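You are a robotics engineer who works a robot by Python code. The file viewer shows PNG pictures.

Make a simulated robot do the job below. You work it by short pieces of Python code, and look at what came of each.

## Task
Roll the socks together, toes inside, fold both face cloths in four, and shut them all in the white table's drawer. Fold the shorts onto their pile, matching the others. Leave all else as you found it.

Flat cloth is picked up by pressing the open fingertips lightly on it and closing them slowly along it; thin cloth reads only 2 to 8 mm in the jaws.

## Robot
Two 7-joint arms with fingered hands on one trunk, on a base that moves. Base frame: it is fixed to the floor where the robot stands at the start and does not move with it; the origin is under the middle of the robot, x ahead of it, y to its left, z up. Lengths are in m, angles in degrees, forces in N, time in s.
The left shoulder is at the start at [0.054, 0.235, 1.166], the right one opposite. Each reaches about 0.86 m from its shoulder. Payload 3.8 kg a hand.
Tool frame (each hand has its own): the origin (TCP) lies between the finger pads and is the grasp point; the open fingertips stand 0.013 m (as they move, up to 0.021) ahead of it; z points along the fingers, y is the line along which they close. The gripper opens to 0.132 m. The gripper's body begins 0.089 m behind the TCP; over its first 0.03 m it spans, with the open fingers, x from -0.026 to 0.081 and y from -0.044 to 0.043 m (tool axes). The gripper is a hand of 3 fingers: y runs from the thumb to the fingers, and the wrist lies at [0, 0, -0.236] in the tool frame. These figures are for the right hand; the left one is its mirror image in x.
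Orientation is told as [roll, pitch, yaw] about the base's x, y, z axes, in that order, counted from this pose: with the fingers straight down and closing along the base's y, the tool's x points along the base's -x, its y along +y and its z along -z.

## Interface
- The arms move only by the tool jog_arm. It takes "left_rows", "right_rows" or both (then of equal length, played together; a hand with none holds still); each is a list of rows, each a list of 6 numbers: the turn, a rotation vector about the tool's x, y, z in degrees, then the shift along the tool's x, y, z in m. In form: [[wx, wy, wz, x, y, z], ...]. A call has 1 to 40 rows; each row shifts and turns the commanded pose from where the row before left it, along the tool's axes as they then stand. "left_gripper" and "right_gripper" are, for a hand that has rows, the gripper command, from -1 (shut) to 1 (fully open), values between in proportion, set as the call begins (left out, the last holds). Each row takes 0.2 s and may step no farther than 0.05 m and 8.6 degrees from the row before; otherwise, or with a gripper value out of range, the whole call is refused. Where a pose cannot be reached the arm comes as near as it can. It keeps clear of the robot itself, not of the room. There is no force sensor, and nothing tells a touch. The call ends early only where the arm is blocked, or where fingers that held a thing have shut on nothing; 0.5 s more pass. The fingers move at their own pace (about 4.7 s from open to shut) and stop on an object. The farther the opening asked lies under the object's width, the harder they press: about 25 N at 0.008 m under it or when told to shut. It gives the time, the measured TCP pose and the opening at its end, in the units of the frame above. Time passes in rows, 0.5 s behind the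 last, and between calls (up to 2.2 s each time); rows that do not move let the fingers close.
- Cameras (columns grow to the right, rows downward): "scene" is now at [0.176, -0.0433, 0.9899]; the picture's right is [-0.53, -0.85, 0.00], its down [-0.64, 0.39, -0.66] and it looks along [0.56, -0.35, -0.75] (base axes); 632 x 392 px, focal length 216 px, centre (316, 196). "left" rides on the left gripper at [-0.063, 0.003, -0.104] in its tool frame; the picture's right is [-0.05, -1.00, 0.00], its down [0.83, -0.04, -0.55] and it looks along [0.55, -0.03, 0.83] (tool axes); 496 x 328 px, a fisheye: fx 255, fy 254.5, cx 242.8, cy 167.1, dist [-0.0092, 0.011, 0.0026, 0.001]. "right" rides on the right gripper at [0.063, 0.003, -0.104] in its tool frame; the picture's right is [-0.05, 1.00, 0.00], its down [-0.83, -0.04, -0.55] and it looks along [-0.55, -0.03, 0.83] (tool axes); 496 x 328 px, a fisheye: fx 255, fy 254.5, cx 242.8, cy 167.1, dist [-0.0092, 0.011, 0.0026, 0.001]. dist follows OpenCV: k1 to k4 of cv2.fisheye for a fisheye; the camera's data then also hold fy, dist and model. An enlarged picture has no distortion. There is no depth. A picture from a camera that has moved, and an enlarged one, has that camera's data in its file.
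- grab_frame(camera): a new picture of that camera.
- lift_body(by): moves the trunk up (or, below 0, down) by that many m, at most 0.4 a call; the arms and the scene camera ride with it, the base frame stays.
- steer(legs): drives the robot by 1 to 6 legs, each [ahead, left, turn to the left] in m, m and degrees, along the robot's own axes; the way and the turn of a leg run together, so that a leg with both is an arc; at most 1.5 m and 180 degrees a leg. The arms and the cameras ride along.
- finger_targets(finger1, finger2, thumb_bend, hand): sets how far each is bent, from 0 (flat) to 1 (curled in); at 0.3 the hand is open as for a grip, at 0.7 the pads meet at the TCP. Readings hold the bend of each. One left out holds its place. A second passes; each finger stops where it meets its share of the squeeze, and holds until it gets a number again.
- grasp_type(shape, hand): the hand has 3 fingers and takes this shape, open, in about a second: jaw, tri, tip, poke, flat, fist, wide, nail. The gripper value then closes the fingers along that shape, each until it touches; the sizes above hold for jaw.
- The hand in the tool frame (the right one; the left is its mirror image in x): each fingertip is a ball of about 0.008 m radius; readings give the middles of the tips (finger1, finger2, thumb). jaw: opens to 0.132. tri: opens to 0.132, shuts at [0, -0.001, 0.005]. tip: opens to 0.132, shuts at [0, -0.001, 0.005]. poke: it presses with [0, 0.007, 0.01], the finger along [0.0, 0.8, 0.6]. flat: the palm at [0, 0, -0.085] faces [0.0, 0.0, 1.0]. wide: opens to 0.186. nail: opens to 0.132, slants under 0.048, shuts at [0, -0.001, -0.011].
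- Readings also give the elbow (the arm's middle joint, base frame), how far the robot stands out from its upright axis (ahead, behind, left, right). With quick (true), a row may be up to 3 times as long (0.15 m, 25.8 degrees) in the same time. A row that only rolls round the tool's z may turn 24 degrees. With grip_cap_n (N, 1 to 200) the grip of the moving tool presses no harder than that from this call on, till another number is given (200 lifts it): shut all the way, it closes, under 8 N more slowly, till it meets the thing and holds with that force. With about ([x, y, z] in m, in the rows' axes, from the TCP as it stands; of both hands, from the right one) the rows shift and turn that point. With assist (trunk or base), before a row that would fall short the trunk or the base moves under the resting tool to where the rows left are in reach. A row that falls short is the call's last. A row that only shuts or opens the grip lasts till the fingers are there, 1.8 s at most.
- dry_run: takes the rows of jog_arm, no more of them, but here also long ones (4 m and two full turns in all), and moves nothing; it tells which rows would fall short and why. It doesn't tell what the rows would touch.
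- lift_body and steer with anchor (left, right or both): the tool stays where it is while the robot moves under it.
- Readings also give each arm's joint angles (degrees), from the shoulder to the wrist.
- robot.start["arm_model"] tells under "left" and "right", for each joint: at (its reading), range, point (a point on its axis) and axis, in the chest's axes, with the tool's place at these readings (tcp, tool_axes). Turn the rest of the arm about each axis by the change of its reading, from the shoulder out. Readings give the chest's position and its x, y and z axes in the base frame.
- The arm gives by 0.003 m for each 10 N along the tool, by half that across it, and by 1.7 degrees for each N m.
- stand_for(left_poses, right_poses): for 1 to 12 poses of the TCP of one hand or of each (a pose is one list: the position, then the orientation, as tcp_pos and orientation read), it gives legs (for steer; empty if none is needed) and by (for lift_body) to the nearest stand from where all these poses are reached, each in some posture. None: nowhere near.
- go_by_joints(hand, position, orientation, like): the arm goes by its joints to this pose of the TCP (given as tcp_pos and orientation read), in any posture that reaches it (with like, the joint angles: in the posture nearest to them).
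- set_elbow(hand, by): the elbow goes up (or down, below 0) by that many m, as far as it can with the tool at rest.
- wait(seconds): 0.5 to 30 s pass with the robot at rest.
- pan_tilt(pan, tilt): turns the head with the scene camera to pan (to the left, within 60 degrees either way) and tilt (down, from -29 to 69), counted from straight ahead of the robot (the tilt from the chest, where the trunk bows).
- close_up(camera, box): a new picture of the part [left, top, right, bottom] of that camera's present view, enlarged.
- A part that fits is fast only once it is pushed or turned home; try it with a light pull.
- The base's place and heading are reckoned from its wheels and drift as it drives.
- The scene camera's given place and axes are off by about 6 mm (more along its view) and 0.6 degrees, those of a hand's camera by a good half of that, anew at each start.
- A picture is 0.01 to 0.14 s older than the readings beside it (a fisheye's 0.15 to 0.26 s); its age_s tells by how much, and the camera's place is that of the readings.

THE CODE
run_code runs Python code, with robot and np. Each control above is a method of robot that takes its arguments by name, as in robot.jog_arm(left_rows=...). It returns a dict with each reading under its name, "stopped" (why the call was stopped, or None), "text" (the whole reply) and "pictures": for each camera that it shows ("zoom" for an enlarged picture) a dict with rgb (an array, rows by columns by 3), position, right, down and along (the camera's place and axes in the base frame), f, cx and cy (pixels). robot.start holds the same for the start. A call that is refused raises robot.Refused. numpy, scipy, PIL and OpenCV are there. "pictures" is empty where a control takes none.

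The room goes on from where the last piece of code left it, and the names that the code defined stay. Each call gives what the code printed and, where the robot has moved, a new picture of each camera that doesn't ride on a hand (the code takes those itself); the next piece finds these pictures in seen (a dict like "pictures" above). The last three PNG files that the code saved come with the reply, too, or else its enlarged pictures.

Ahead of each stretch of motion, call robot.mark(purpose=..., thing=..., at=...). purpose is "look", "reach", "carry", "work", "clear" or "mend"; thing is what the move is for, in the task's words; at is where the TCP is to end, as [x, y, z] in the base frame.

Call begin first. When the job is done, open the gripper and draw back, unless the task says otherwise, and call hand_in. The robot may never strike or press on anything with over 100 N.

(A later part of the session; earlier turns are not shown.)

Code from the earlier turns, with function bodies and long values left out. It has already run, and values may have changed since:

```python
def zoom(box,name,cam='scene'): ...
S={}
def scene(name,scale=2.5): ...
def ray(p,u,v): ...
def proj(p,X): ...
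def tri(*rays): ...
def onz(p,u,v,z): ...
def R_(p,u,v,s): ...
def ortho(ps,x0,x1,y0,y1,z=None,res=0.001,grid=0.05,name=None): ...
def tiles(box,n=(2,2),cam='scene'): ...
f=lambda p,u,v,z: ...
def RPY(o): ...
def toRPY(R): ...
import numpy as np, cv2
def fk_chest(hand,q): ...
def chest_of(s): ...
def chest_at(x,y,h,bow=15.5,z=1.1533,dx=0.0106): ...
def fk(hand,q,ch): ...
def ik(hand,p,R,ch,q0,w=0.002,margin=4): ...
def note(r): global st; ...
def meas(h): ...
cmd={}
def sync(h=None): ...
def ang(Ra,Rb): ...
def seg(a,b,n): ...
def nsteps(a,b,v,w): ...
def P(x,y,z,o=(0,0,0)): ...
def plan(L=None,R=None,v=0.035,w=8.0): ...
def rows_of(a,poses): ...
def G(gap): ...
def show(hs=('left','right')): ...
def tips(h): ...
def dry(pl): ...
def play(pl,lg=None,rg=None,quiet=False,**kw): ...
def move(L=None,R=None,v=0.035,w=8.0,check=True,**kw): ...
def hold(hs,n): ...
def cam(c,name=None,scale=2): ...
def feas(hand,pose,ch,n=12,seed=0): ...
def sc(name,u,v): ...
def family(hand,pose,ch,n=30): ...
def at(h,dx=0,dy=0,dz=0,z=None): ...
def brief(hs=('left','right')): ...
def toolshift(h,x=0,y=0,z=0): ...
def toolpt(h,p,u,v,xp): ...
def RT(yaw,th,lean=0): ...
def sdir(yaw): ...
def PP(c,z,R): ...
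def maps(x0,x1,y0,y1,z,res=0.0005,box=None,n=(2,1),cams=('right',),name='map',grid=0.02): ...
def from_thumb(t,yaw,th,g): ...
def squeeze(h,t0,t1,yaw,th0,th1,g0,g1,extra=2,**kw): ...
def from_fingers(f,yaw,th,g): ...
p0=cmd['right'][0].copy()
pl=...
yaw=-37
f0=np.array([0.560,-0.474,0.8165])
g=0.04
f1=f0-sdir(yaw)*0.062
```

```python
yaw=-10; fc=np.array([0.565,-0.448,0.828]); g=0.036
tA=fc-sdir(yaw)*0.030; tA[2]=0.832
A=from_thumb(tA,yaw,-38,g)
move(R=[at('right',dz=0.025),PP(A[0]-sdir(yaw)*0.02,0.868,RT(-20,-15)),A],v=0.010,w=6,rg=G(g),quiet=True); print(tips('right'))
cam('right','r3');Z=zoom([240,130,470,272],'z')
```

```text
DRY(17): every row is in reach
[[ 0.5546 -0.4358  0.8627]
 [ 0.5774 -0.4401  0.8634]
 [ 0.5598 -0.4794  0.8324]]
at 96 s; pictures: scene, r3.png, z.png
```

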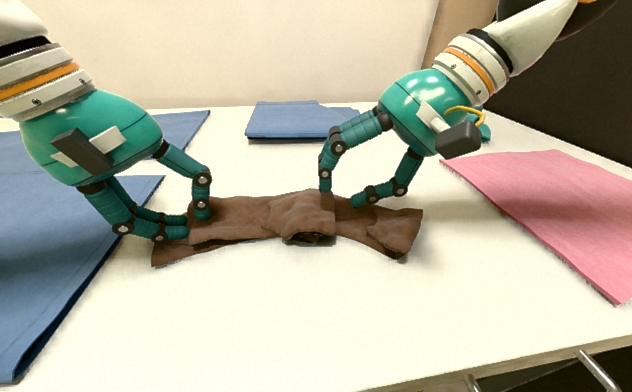

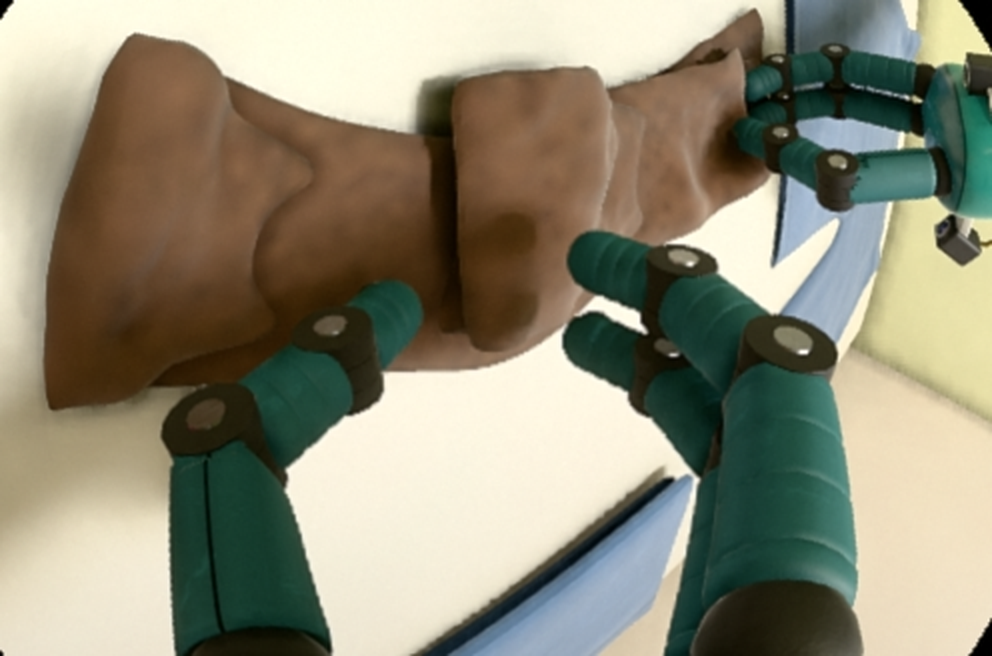

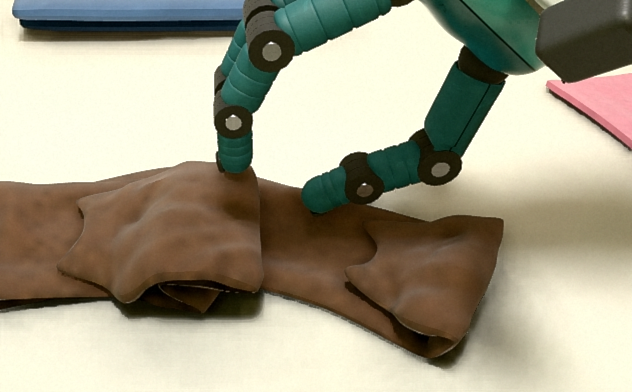

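```python
t0=fc-sdir(yaw)*0.016; t0[2]=0.8225
tm=fc-sdir(yaw)*0.004; tm[2]=0.8225
t1=fc+sdir(yaw)*0.008; t1[2]=0.8225
move(R=[from_thumb(t0,yaw,-38,g),from_thumb(tm,yaw,-40,g)],v=0.006,quiet=True)
squeeze('right',tm,t1,yaw,-40,-40,g,0.0,extra=3)
p0=cmd['right'][0].copy()
move(R=[PP(p0-sdir(-12)*0.015,0.848,RT(-14,-38)),PP(p0-sdir(-20)*0.06,0.850,RT(-28,-34))],v=0.008)
cam('right','r3');Z=zoom([240,130,470,272],'z')
```

```text
DRY(5): every row is in reach
DRY(10): every row is in reach
right tcp [ 0.567  -0.4377  0.8304] rpy [39.8, -0.1, -9.8] err [ 0.     -0.0008 -0.0007] 0.3 gap 0.0 bend [0.71, 0.71, 0.7] q [89.2, 67.2, -97.9, 120.2, 81.5, -22.5, -9.2] elb [0.4519, -0.832, 1.1578]
t 99.9 base [0.1547, -0.3737, 0.1] out [0.48, 0.28, 0.52, 0.53] chest [0.1678, -0.3759, 1.1536] stopped None
DRY(9): every row is in reach
right tcp [ 0.5466 -0.4945  0.8495] rpy [34.3, -0.1, -27.9] err [ 0.0002 -0.0012 -0.0005] 0.3 gap 0.0 bend [0.71, 0.71, 0.7] q [84.7, 78.0, -91.6, 134.8, 55.4, -35.2, 28.3] elb [0.407, -0.873, 1.1689]
t 102.1 base [0.1547, -0.3737, 0.1] out [0.48, 0.28, 0.52, 0.57] chest [0.1685, -0.376, 1.1524] stopped None
at 103 s; pictures: scene, r3.png, z.png
```

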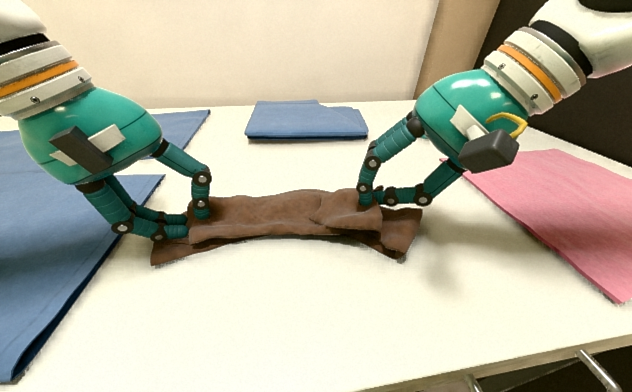

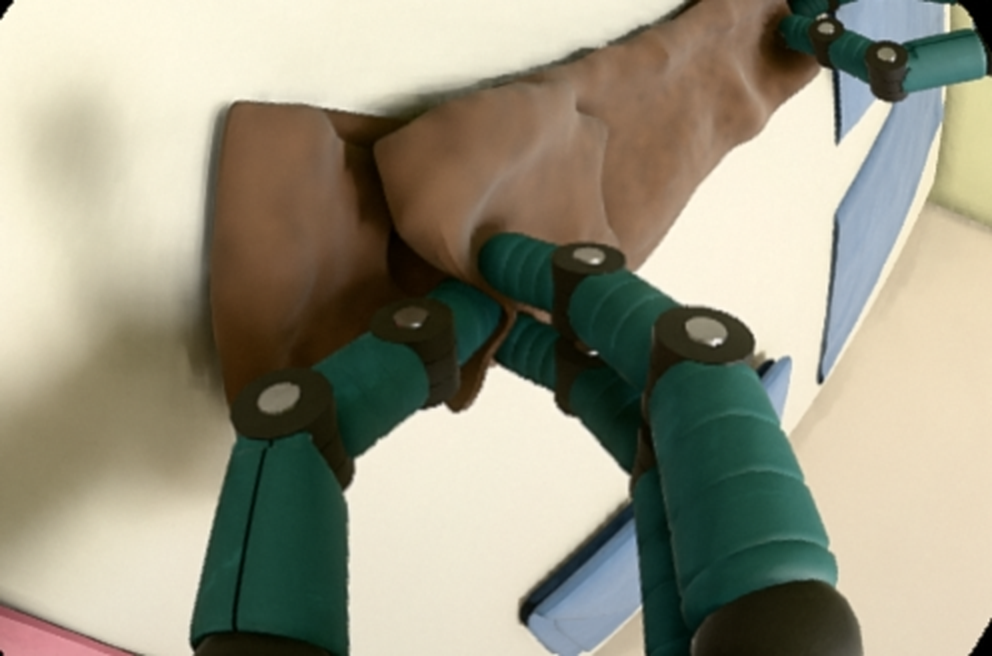

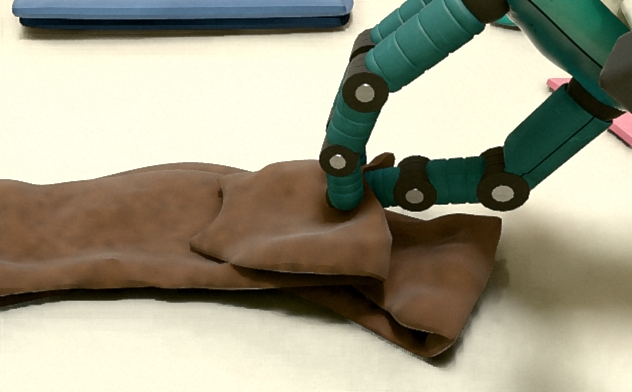

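```python
move(R=[P(0.541,-0.505,0.836,RT(-36,-30))],v=0.006,quiet=True)
p0=cmd['right'][0].copy()
pl=plan(R=[PP(p0,0.841,RT(-36,-30)),PP(p0-sdir(-36)*0.012,0.855,RT(-36,-20)),PP(p0+sdir(-35)*0.025,0.885,RT(-33,15))],v=[0.001,0.005,0.010],w=6)
dry(pl); play(pl,rg=G(0.04))
cam('right','r3');Z=zoom([240,130,470,272],'z')
maps(0.46,0.70,-0.58,-0.20,0.818,res=0.0005)
```

```text
DRY(4): every row is in reach
DRY(15): every row is in reach
right tcp [ 0.5556 -0.4846  0.8852] rpy [-15.0, 0.1, -32.8] err [ 0.0003 -0.0001  0.0002] 0.2 gap 0.041 bend [0.58, 0.58, 0.57] q [106.7, 46.3, -92.3, 106.7, 99.8, -85.4, 23.4] elb [0.5199, -0.7099, 1.205]
t 107.6 base [0.1547, -0.3737, 0.1] out [0.48, 0.28, 0.52, 0.4] chest [0.1681, -0.3757, 1.153] stopped None
at 108 s; pictures: scene, r3.png, z.png, map.png
```

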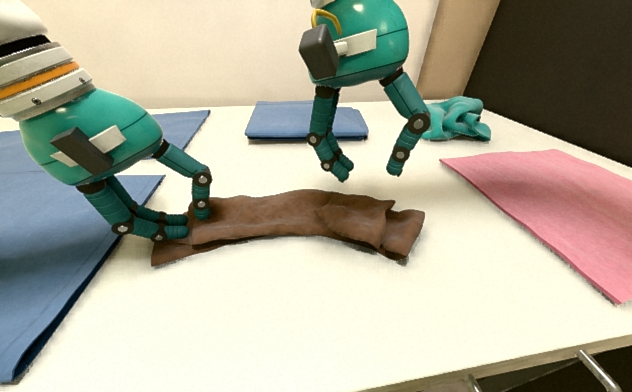

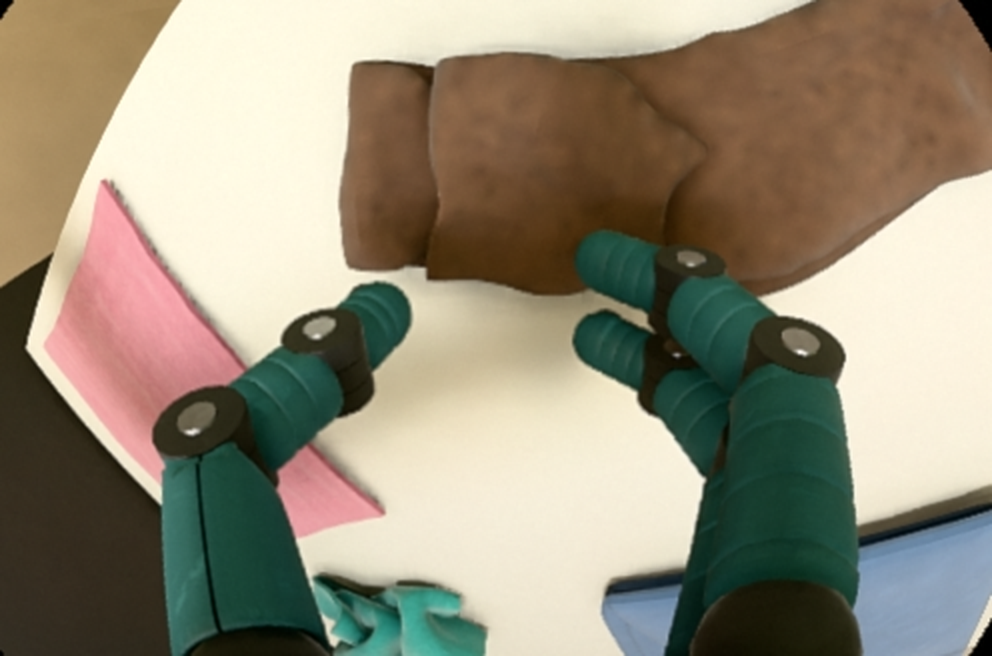

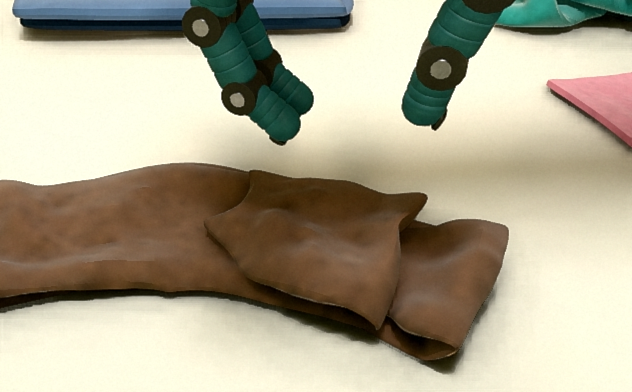

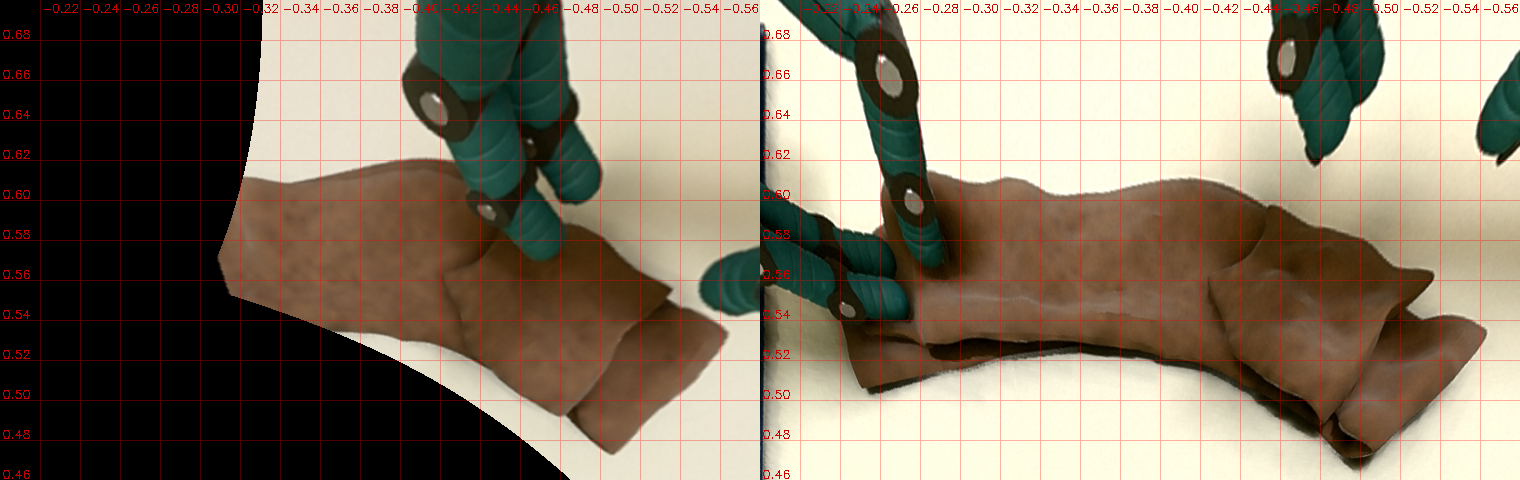

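```python
yaw=-38; f0=np.array([0.565,-0.456,0.8205]); g=0.04
f1=f0-sdir(yaw)*0.076; f1[2]=0.8265
move(R=[from_fingers(f0+[0,0,0.022],yaw,22,g),from_fingers(f0,yaw,24,g)],v=0.008,quiet=True); brief(('right',))
move(R=[from_fingers(f1,yaw,24,g)],v=0.008,quiet=True); brief(('right',))
cam('right','r3');Z=zoom([270,150,470,274],'z')
```

```text
DRY(7): every row is in reach
right z 0.8360 err [ 0.0006 -0.001  -0.0005] gap 0.041 tipsz [0.0055 0.0048 0.0045] tipsy [ 0.0286  0.0278 -0.0287] rpy [-24.1, -0.1, -38.0]
DRY(10): every row is in reach
right z 0.8423 err [ 0.0003 -0.0011 -0.0002] gap 0.041 tipsz [0.0055 0.0048 0.0045] tipsy [ 0.0286  0.0278 -0.0287] rpy [-24.0, -0.1, -38.0]
at 112 s; pictures: scene, r3.png, z.png
```

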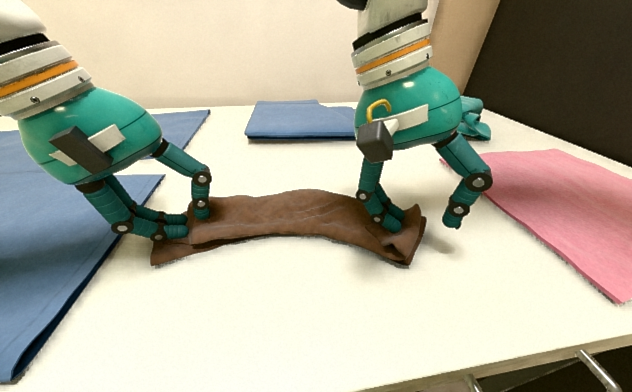

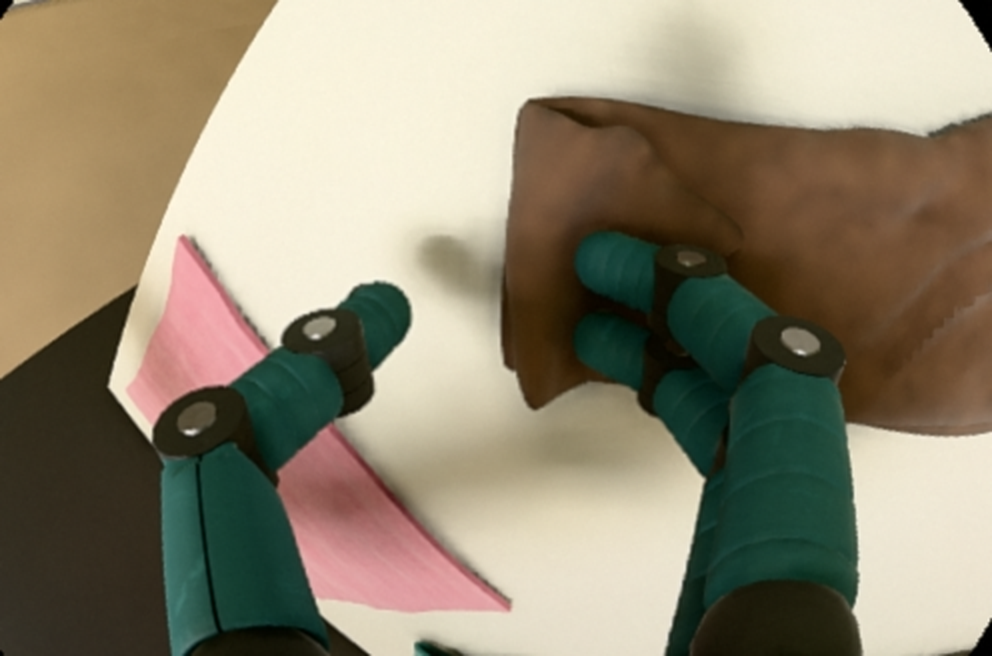

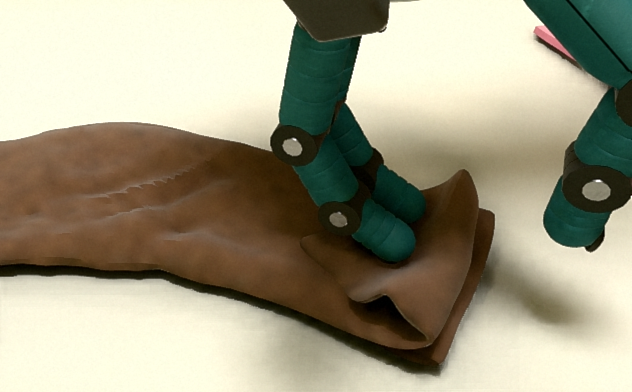

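```python
robot.mark(purpose="work",thing="socks (roll from the toes)",at=[0.56,-0.46,0.84])
def pinch_under(h,f0,f1,yaw,g0,g1,zt,thmax=42,extra=3):
    n=int(np.ceil(abs(g0-g1)/0.0056)); ps=[]
    for k in range(1,n+1):
        s=k/n; g=g0+(g1-g0)*s; f=f0+(f1-f0)*s
        th=-min(thmax,np.degrees(np.arcsin(np.clip((f[2]-zt)/(g+0.017),0,1))))
        ps.append(from_fingers(f,yaw,th,g))
    out=[];a=cmd[h]
    for b in ps:
        k=nsteps(a,b,0.04,8.4); out+=seg(a,b,k); a=b
    out+=[out[-1]]*extra
    pl={h:out}
    if not dry(pl): raise RuntimeError('reach')
    play(pl,**{h[0]+'g':G(g1)})
ths=np.linspace(24,-15.5,6)[1:]
move(R=[from_fingers(f1,yaw,t,g) for t in ths],v=0.02,w=8.3,quiet=True); print(tips('right')); brief(('right',))
f2=f1+sdir(yaw)*0.004; f2[2]=0.8235
pinch_under('right',f1,f2,yaw,g,0.0,0.8115); print(tips('right'))
cam('right','r3');Z=zoom([270,150,470,274],'z')
```

```text
DRY(5): every row is in reach
[[ 0.5088 -0.5085  0.8271]
 [ 0.5279 -0.5246  0.8276]
 [ 0.4845 -0.56    0.8128]]
right z 0.8248 err [-0.0001 -0.0008  0.001 ] gap 0.0408 tipsz [0.0055 0.0048 0.0045] tipsy [ 0.0286  0.0278 -0.0287] rpy [15.4, 0.0, -37.9]
DRY(11): every row is in reach
right tcp [ 0.5155 -0.5206  0.8226] rpy [41.7, -0.2, -37.7] err [ 0.0005 -0.0005  0.0007] 0.5 gap 0.0 bend [0.7, 0.7, 0.69] q [66.5, 83.2, -88.1, 141.5, 19.4, -33.4, 55.0] elb [0.3578, -0.9031, 1.137]
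t 115.8 base [0.1548, -0.3737, 0.1] out [0.48, 0.28, 0.52, 0.6] chest [0.1687, -0.3758, 1.1523] stopped None
[[ 0.5117 -0.5059  0.8227]
 [ 0.531  -0.5211  0.8228]
 [ 0.5123 -0.5248  0.8128]]
at 116 s; pictures: scene, r3.png, z.png
```

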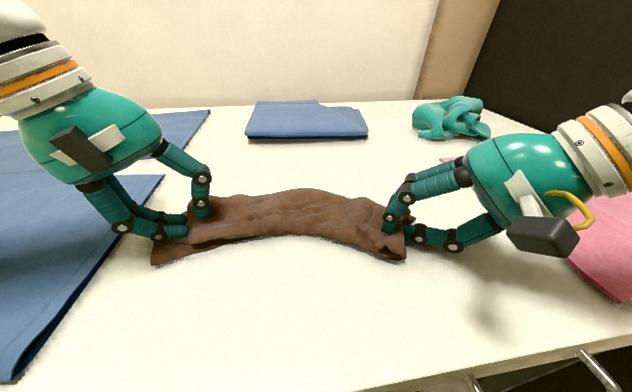

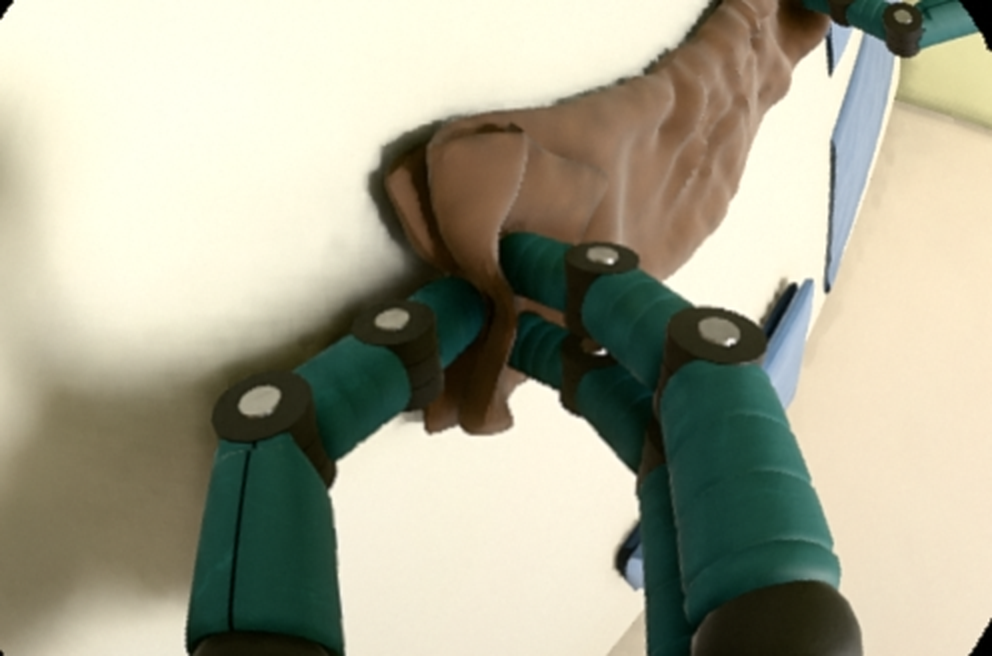

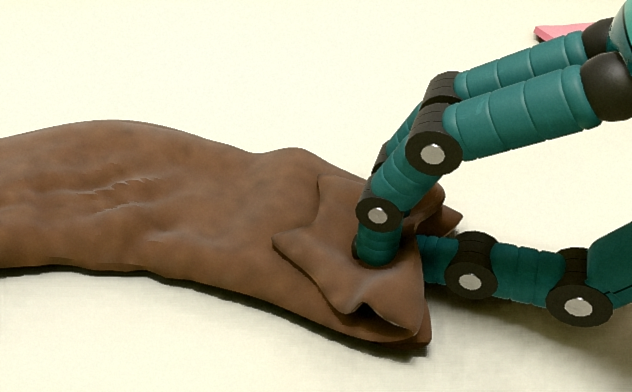

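```python
Lw=[at('left',dz=0.03,dy=0.01),P(0.54,-0.17,0.89,RT(10,12)),P(0.52,-0.09,0.92,RT(0,5)),P(0.52,-0.08,0.92,RT(0,5))]
Rw=[P(0.522,-0.512,0.848,RT(-38,-12)),P(0.537,-0.492,0.868,RT(-34,22)),P(0.555,-0.464,0.863,RT(-27,48)),P(0.564,-0.445,0.840,RT(-22,56))]
move(L=Lw,R=Rw,v=0.016,w=6.5)
cam('right','r3');Z=zoom([240,140,440,264],'z')
```

```text
DRY(20): every row is in reach
left tcp [ 0.5203 -0.0805  0.921 ] rpy [-4.9, 0.1, -0.1] err [ 0.0003 -0.0005  0.001 ] 0.2 gap 0.0119 bend [0.66, 0.66, 0.66] q [86.6, 95.1, -75.4, 129.3, -82.2, 72.4, -36.8] elb [0.3271, 0.1571, 1.224]
right tcp [ 0.5645 -0.4456  0.8403] rpy [-56.1, 0.0, -22.2] err [ 0.0005 -0.0006  0.0003] 0.2 gap 0.0 bend [0.71, 0.71, 0.69] q [108.4, 1.7, -118.3, 52.6, 116.3, -110.2, -3.0] elb [0.5078, -0.478, 1.1341]
t 120.3 base [0.1547, -0.3737, 0.1] out [0.53, 0.28, 0.61, 0.32] chest [0.168, -0.3757, 1.1536] stopped None
at 121 s; pictures: scene, r3.png, z.png
```

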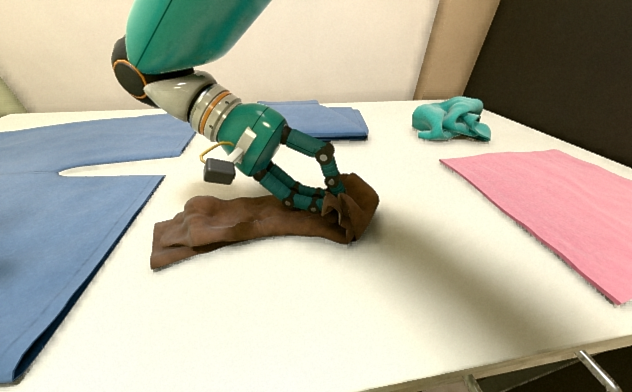

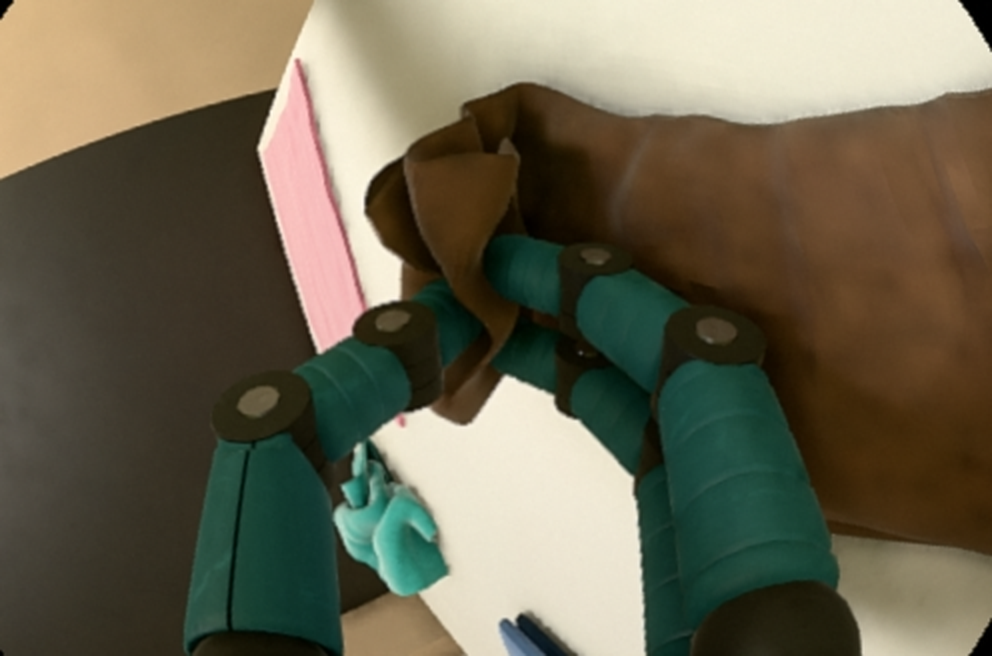

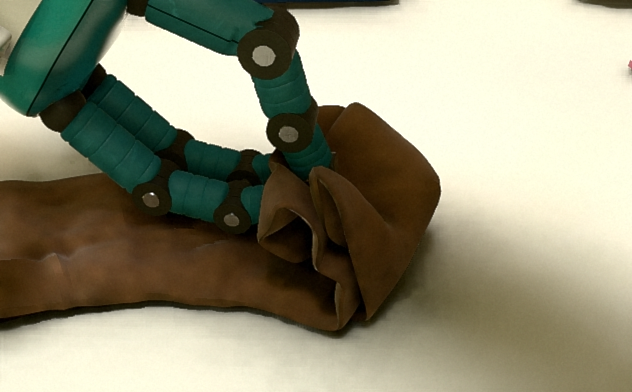

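```python
def release_pivot(h,yaw,th0,th1,g0,g1,adv,zend):
    p,R=cmd[h]; t0=p+R@np.array([0,-(g0/2+0.008),0.0045])
    t1=t0+sdir(yaw)*adv; t1[2]=zend
    n=int(np.ceil(abs(g1-g0)/0.0056))+1; ps=[]
    for k in range(1,n+1):
        s=k/n; g=g0+(g1-g0)*np.clip((k-1)/(n-1),0,1)
        th=th0+(th1-th0)*s
        t=t0+(t1-t0)*np.array([s,s,s**3])
        ps.append(from_thumb(t,yaw,th,g))
    print('thumb',t0,t1,'finger z',[round((p+R@np.array([0,(g0+(g1-g0)*k/(n-1))/2+0.008,0.005]))[2],3) for k,(p,R) in enumerate(ps)])
    pl={h:ps}
    if not dry(pl): raise RuntimeError('reach')
    play(pl,**{h[0]+'g':G(g1)})
release_pivot('right',-22,56,0,0.0,0.045,0.004,0.834)
Z=zoom([240,140,440,264],'z0')
move(R=[at('right',dz=0.045)],v=0.012,quiet=True)
cam('right','r3');Z=zoom([240,140,440,264],'z')
```

```text
thumb [ 0.5609 -0.4526  0.8441] [ 0.5624 -0.4489  0.834 ] finger z [np.float64(0.831), np.float64(0.829), np.float64(0.827), np.float64(0.826), np.float64(0.826), np.float64(0.826), np.float64(0.827), np.float64(0.829), np.float64(0.831), np.float64(0.833)]
DRY(10): every row is in reach
right tcp [ 0.5737 -0.421   0.8381] rpy [0.1, -0.1, -21.8] err [-0.0002 -0.0004 -0.0004] 0.2 gap 0.0459 bend [0.56, 0.56, 0.56] q [114.8, 40.4, -108.3, 107.0, 95.9, -57.2, 17.7] elb [0.526, -0.6698, 1.2331]
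t 123.1 base [0.1547, -0.3737, 0.1] out [0.46, 0.28, 0.61, 0.36] chest [0.1683, -0.3758, 1.1532] stopped None
DRY(4): every row is in reach
at 124 s; pictures: scene, z0.png, r3.png, z.png
```

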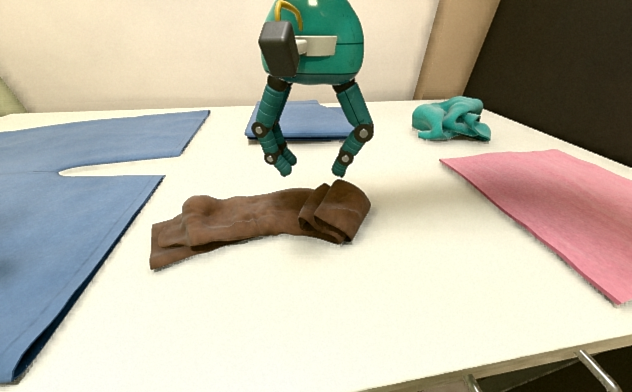

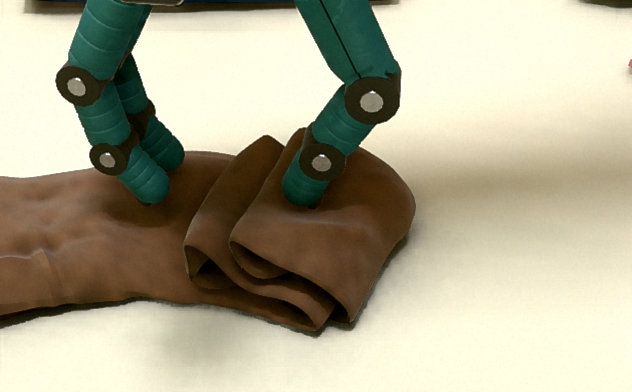

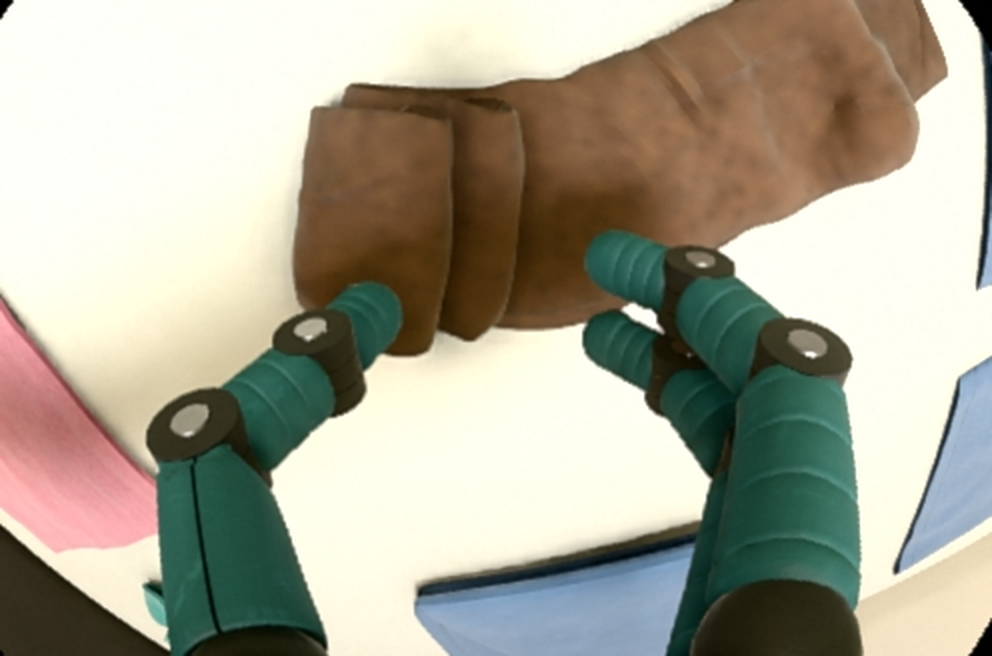

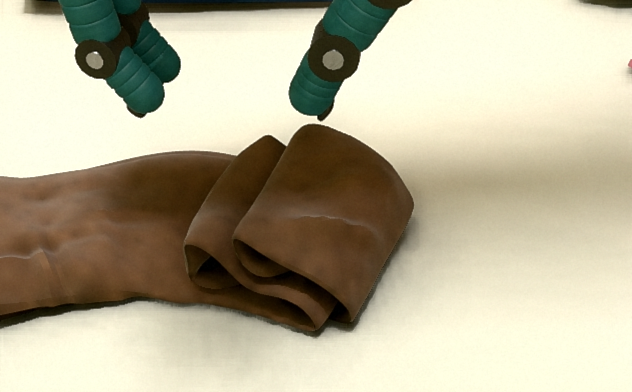

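```python
r3=S['r3']
print('outer front near',tri(R_(r3,450,123,2),ray(Z,234,242)))
print('outer front far',tri(R_(r3,425,352,2),ray(Z,305,126)))
print('inner front near',tri(R_(r3,516,110,2),ray(Z,185,246)))
print('inner front far',tri(R_(r3,472,340,2),ray(Z,272,136)))
print('outer rear near',tri(R_(r3,314,108,2),ray(Z,354,320)))
print('inner rear near',tri(R_(r3,348,87,2),ray(Z,320,329)))
print('outer rear far',tri(R_(r3,297,290,2),ray(Z,412,205)))
maps(0.46,0.70,-0.54,-0.20,0.815,res=0.0005)
```

```text
outer front near (array([ 0.5367, -0.418 ,  0.8305]), [0.0019, 0.0019])
outer front far (array([ 0.6097, -0.4645,  0.8287]), [0.0011, 0.0011])
inner front near (array([ 0.5417, -0.3992,  0.827 ]), [0.0028, 0.0028])
inner front far (array([ 0.6184, -0.4499,  0.8187]), [0.002, 0.002])
outer rear near (array([ 0.5118, -0.4603,  0.8073]), [0.0007, 0.0007])
inner rear near (array([ 0.5114, -0.4468,  0.8053]), [0.0012, 0.0012])
outer rear far (array([ 0.5716, -0.5069,  0.8071]), [0.0002, 0.0002])
at 124 s; pictures: map.png
```

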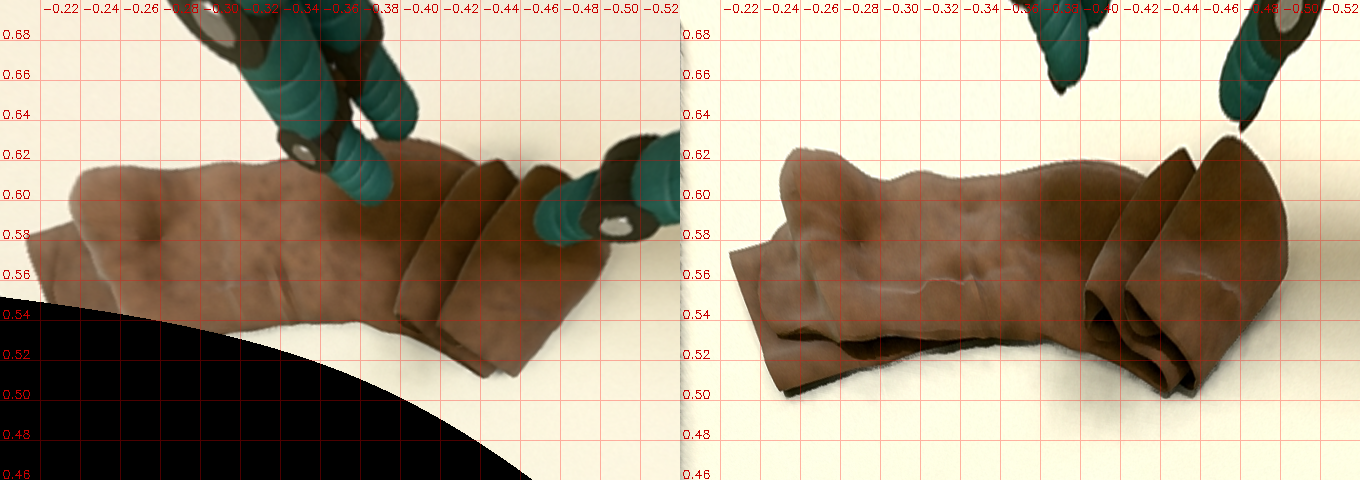

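```python
yaw=-36; rc=np.array([0.543,-0.484,0.0]); g=0.048
f1=rc+sdir(yaw)*0.040; f1[2]=0.838
def th_for(f,zt,g): return -np.degrees(np.arcsin((f[2]-zt)/(g+0.017)))
A=from_fingers(f1,yaw,th_for(f1,0.8115,g),g)
f2=rc+sdir(yaw)*0.036; f2[2]=0.826
B=from_fingers(f2,yaw,-42,0.004)
W=[PP(A[0],0.87,RT(yaw,-15)),A,B,P(0.566,-0.45,0.855,RT(-32,-10)),P(0.574,-0.42,0.875,RT(-22,22)),P(0.576,-0.385,0.872,RT(-10,46)),P(0.574,-0.36,0.848,RT(-2,54))]
dry(plan(R=W,L=[P(0.48,-0.02,0.92)]*7))
dry(plan(L=[P(0.56,-0.4,0.9,RT(-25,0))]+W,R=[P(0.52,-0.68,0.92,RT(-30,-10))]*8))
print(th_for(f1,0.8115,g))
```

```text
DRY(24): every row is in reach
DRY(34): every row is in reach
-24.059951386108814
at 124 s; pictures: scene
```

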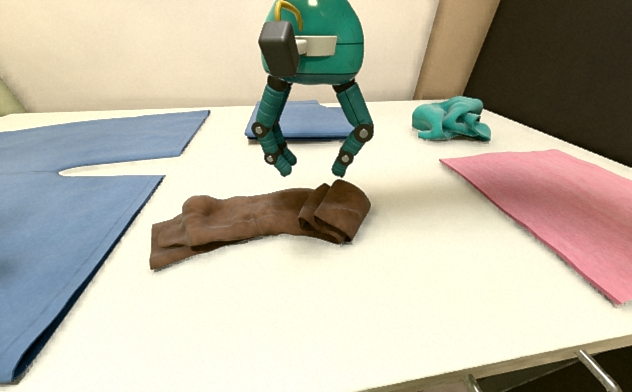

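```python
robot.mark(purpose="work",thing="socks (roll from the toes)",at=[0.574,-0.36,0.848])
move(R=[PP(A[0],0.868,RT(yaw,-18)),A],v=0.010,w=6,rg=G(g),quiet=True); print(tips('right'))
Z=zoom([240,140,440,264],'z0')
pinch_under('right',f1,f2,yaw,g,0.0,0.8115); print(tips('right'))
cam('right','r3');Z=zoom([240,140,440,264],'z')
```

```text
DRY(11): every row is in reach
[[ 0.5572 -0.446   0.8386]
 [ 0.5765 -0.4592  0.8381]
 [ 0.5317 -0.5001  0.814 ]]
DRY(12): every row is in reach
right tcp [ 0.5595 -0.4633  0.8243] rpy [42.1, -0.1, -36.0] err [ 0.0008 -0.0009 -0.0001] 0.1 gap 0.0 bend [0.69, 0.69, 0.7] q [83.8, 70.5, -99.5, 133.5, 20.8, -34.3, 63.4] elb [0.4322, -0.8509, 1.1441]
t 129.5 base [0.1548, -0.3737, 0.1] out [0.45, 0.28, 0.61, 0.55] chest [0.1684, -0.3757, 1.153] stopped None
[[ 0.5566 -0.4461  0.8263]
 [ 0.5751 -0.4619  0.8251]
 [ 0.557  -0.4665  0.814 ]]
at 130 s; pictures: scene, z0.png, r3.png, z.png
```

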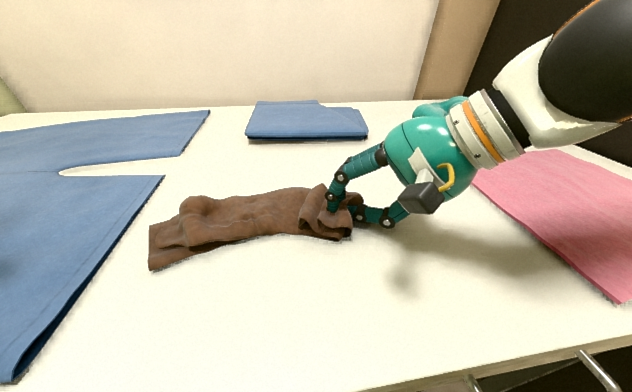

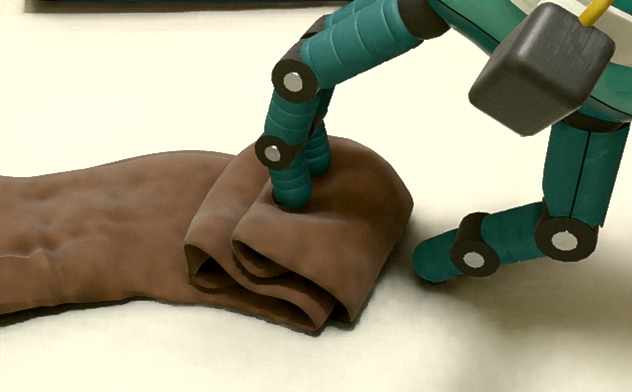

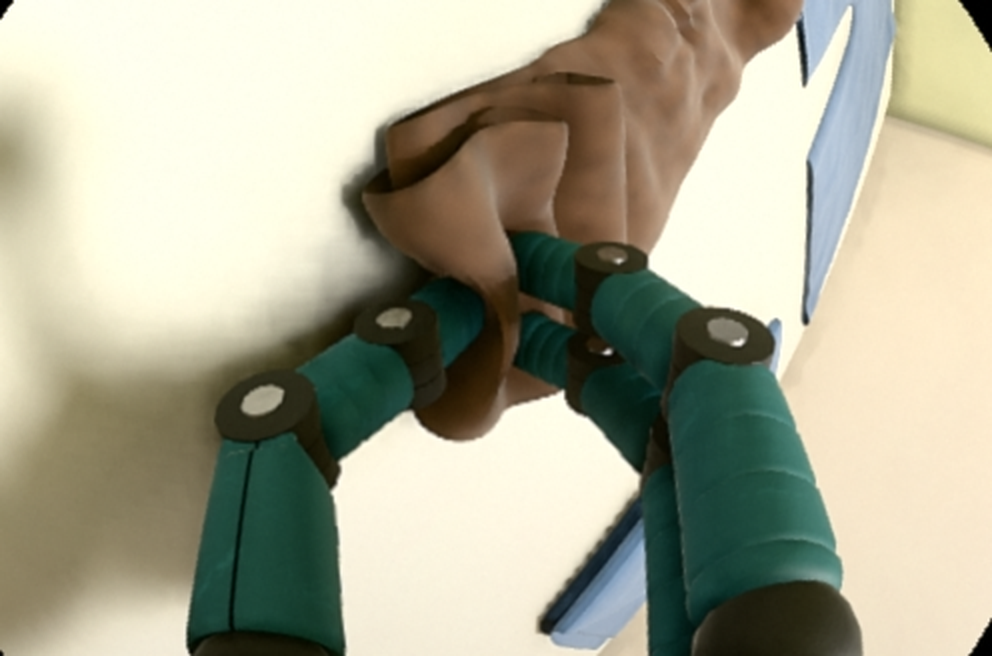

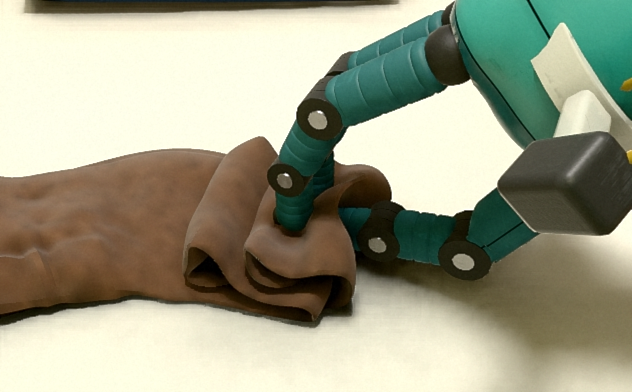

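```python
move(L=[P(0.50,-0.05,0.92),P(0.48,-0.02,0.92)],R=[P(0.566,-0.452,0.853,RT(-32,-10)),P(0.574,-0.422,0.876,RT(-22,22))],v=0.014,w=6.5,quiet=True)
cam('right','r3');Z=zoom([220,130,420,254],'z')
```

```text
DRY(11): every row is in reach
at 132 s; pictures: scene, r3.png, z.png
```

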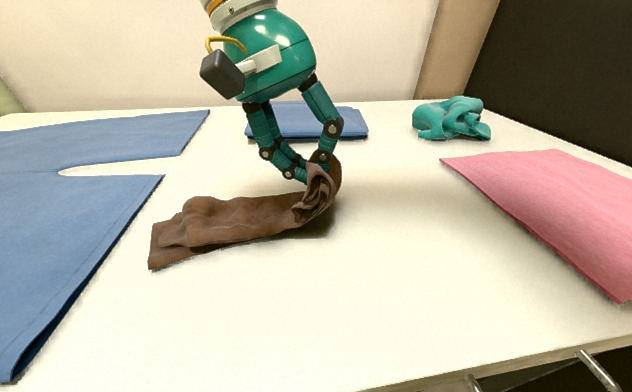

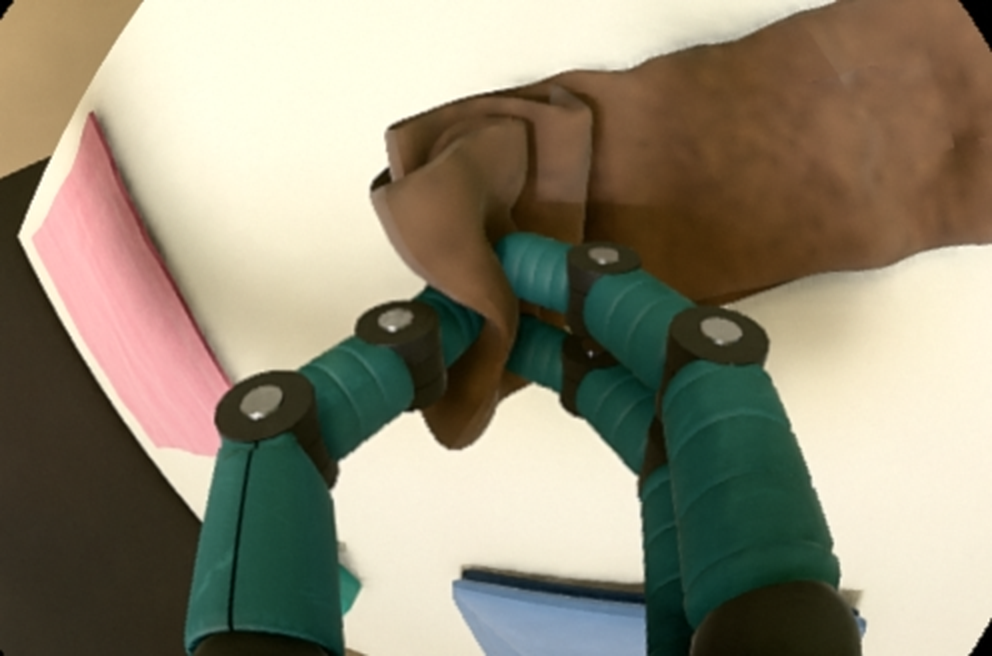

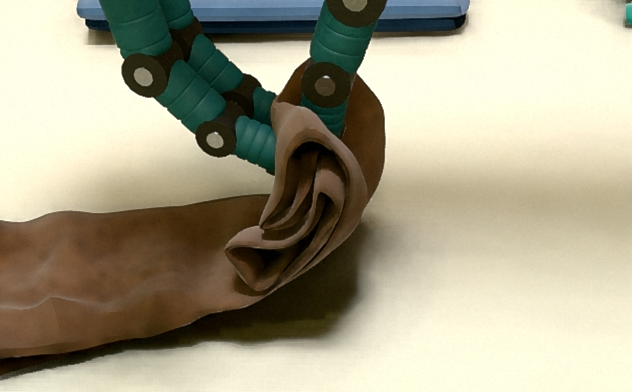

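```python
move(R=[P(0.576,-0.385,0.879,RT(-10,46)),P(0.574,-0.360,0.866,RT(-3,53)),P(0.573,-0.356,0.850,RT(-2,54))],v=0.010,w=6.5)
cam('right','r3');Z=zoom([190,130,390,254],'z')
```

```text
DRY(10): every row is in reach
right tcp [ 0.5727 -0.3568  0.8496] rpy [-54.1, 0.0, -1.6] err [-0.0003 -0.0008 -0.0004] 0.4 gap 0.0 bend [0.71, 0.71, 0.7] q [112.2, -14.5, -119.6, 40.1, 109.5, -110.3, -18.5] elb [0.4568, -0.4009, 1.127]
t 134.9 base [0.1547, -0.3737, 0.1] out [0.47, 0.28, 0.62, 0.32] chest [0.168, -0.3756, 1.1535] stopped None
at 135 s; pictures: scene, r3.png, z.png
```

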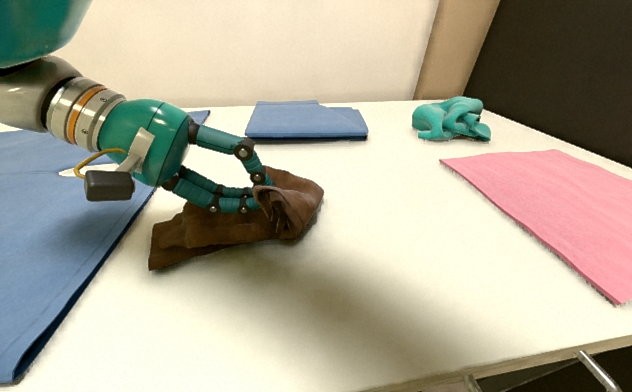

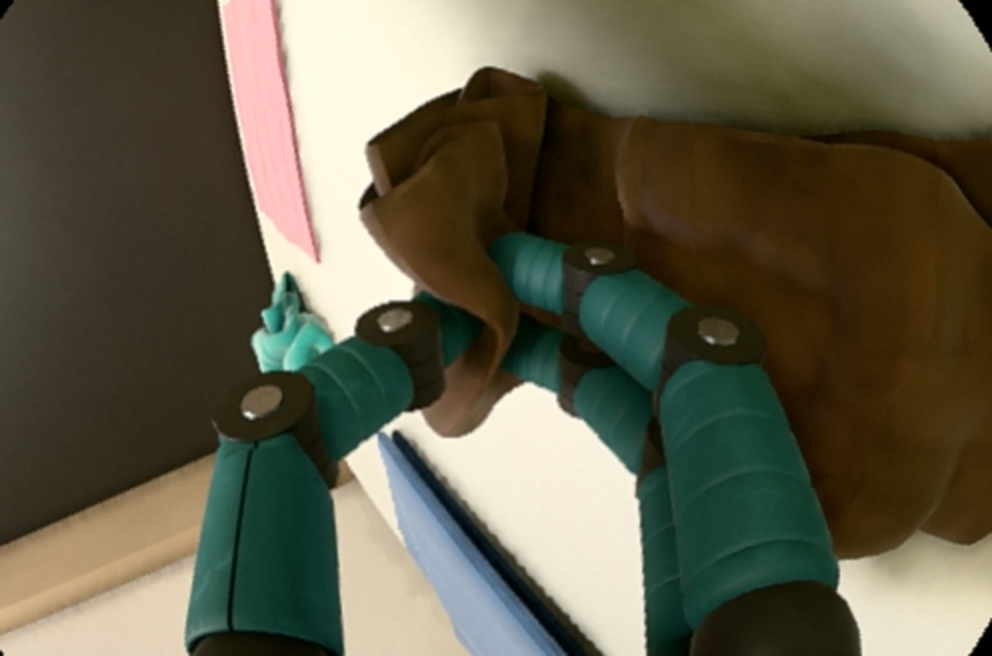

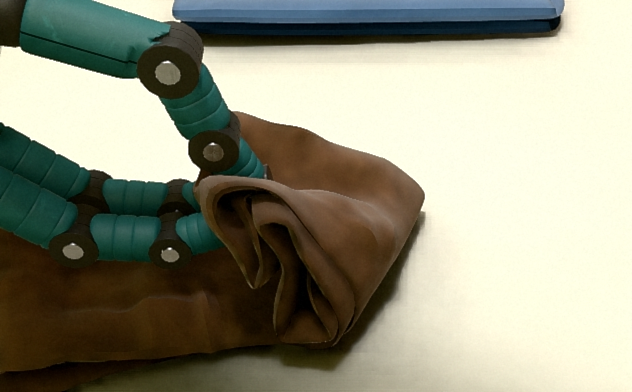

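```python
release_pivot('right',-2,54,0,0.0,0.045,0.008,0.838)
move(R=[at('right',dz=0.045,dy=-0.02)],v=0.012,quiet=True)
cam('right','r3');Z=zoom([170,140,370,264],'z')
maps(0.46,0.70,-0.50,-0.18,0.815,res=0.0005)
```

```text
thumb [ 0.5727 -0.3643  0.8538] [ 0.573  -0.3563  0.838 ] finger z [np.float64(0.841), np.float64(0.839), np.float64(0.837), np.float64(0.836), np.float64(0.835), np.float64(0.835), np.float64(0.835), np.float64(0.836), np.float64(0.837), np.float64(0.837)]
DRY(10): every row is in reach
right tcp [ 0.5741 -0.3265  0.8427] rpy [-0.2, 0.0, -1.7] err [ 0.     -0.0006  0.0002] 0.4 gap 0.0462 bend [0.56, 0.56, 0.56] q [117.3, 25.1, -105.7, 93.6, 102.7, -59.2, -1.4] elb [0.531, -0.5818, 1.227]
t 140.4 base [0.1547, -0.3737, 0.1] out [0.46, 0.28, 0.62, 0.3] chest [0.1684, -0.3758, 1.1531] stopped None
DRY(5): every row is in reach
at 142 s; pictures: scene, r3.png, z.png, map.png
```

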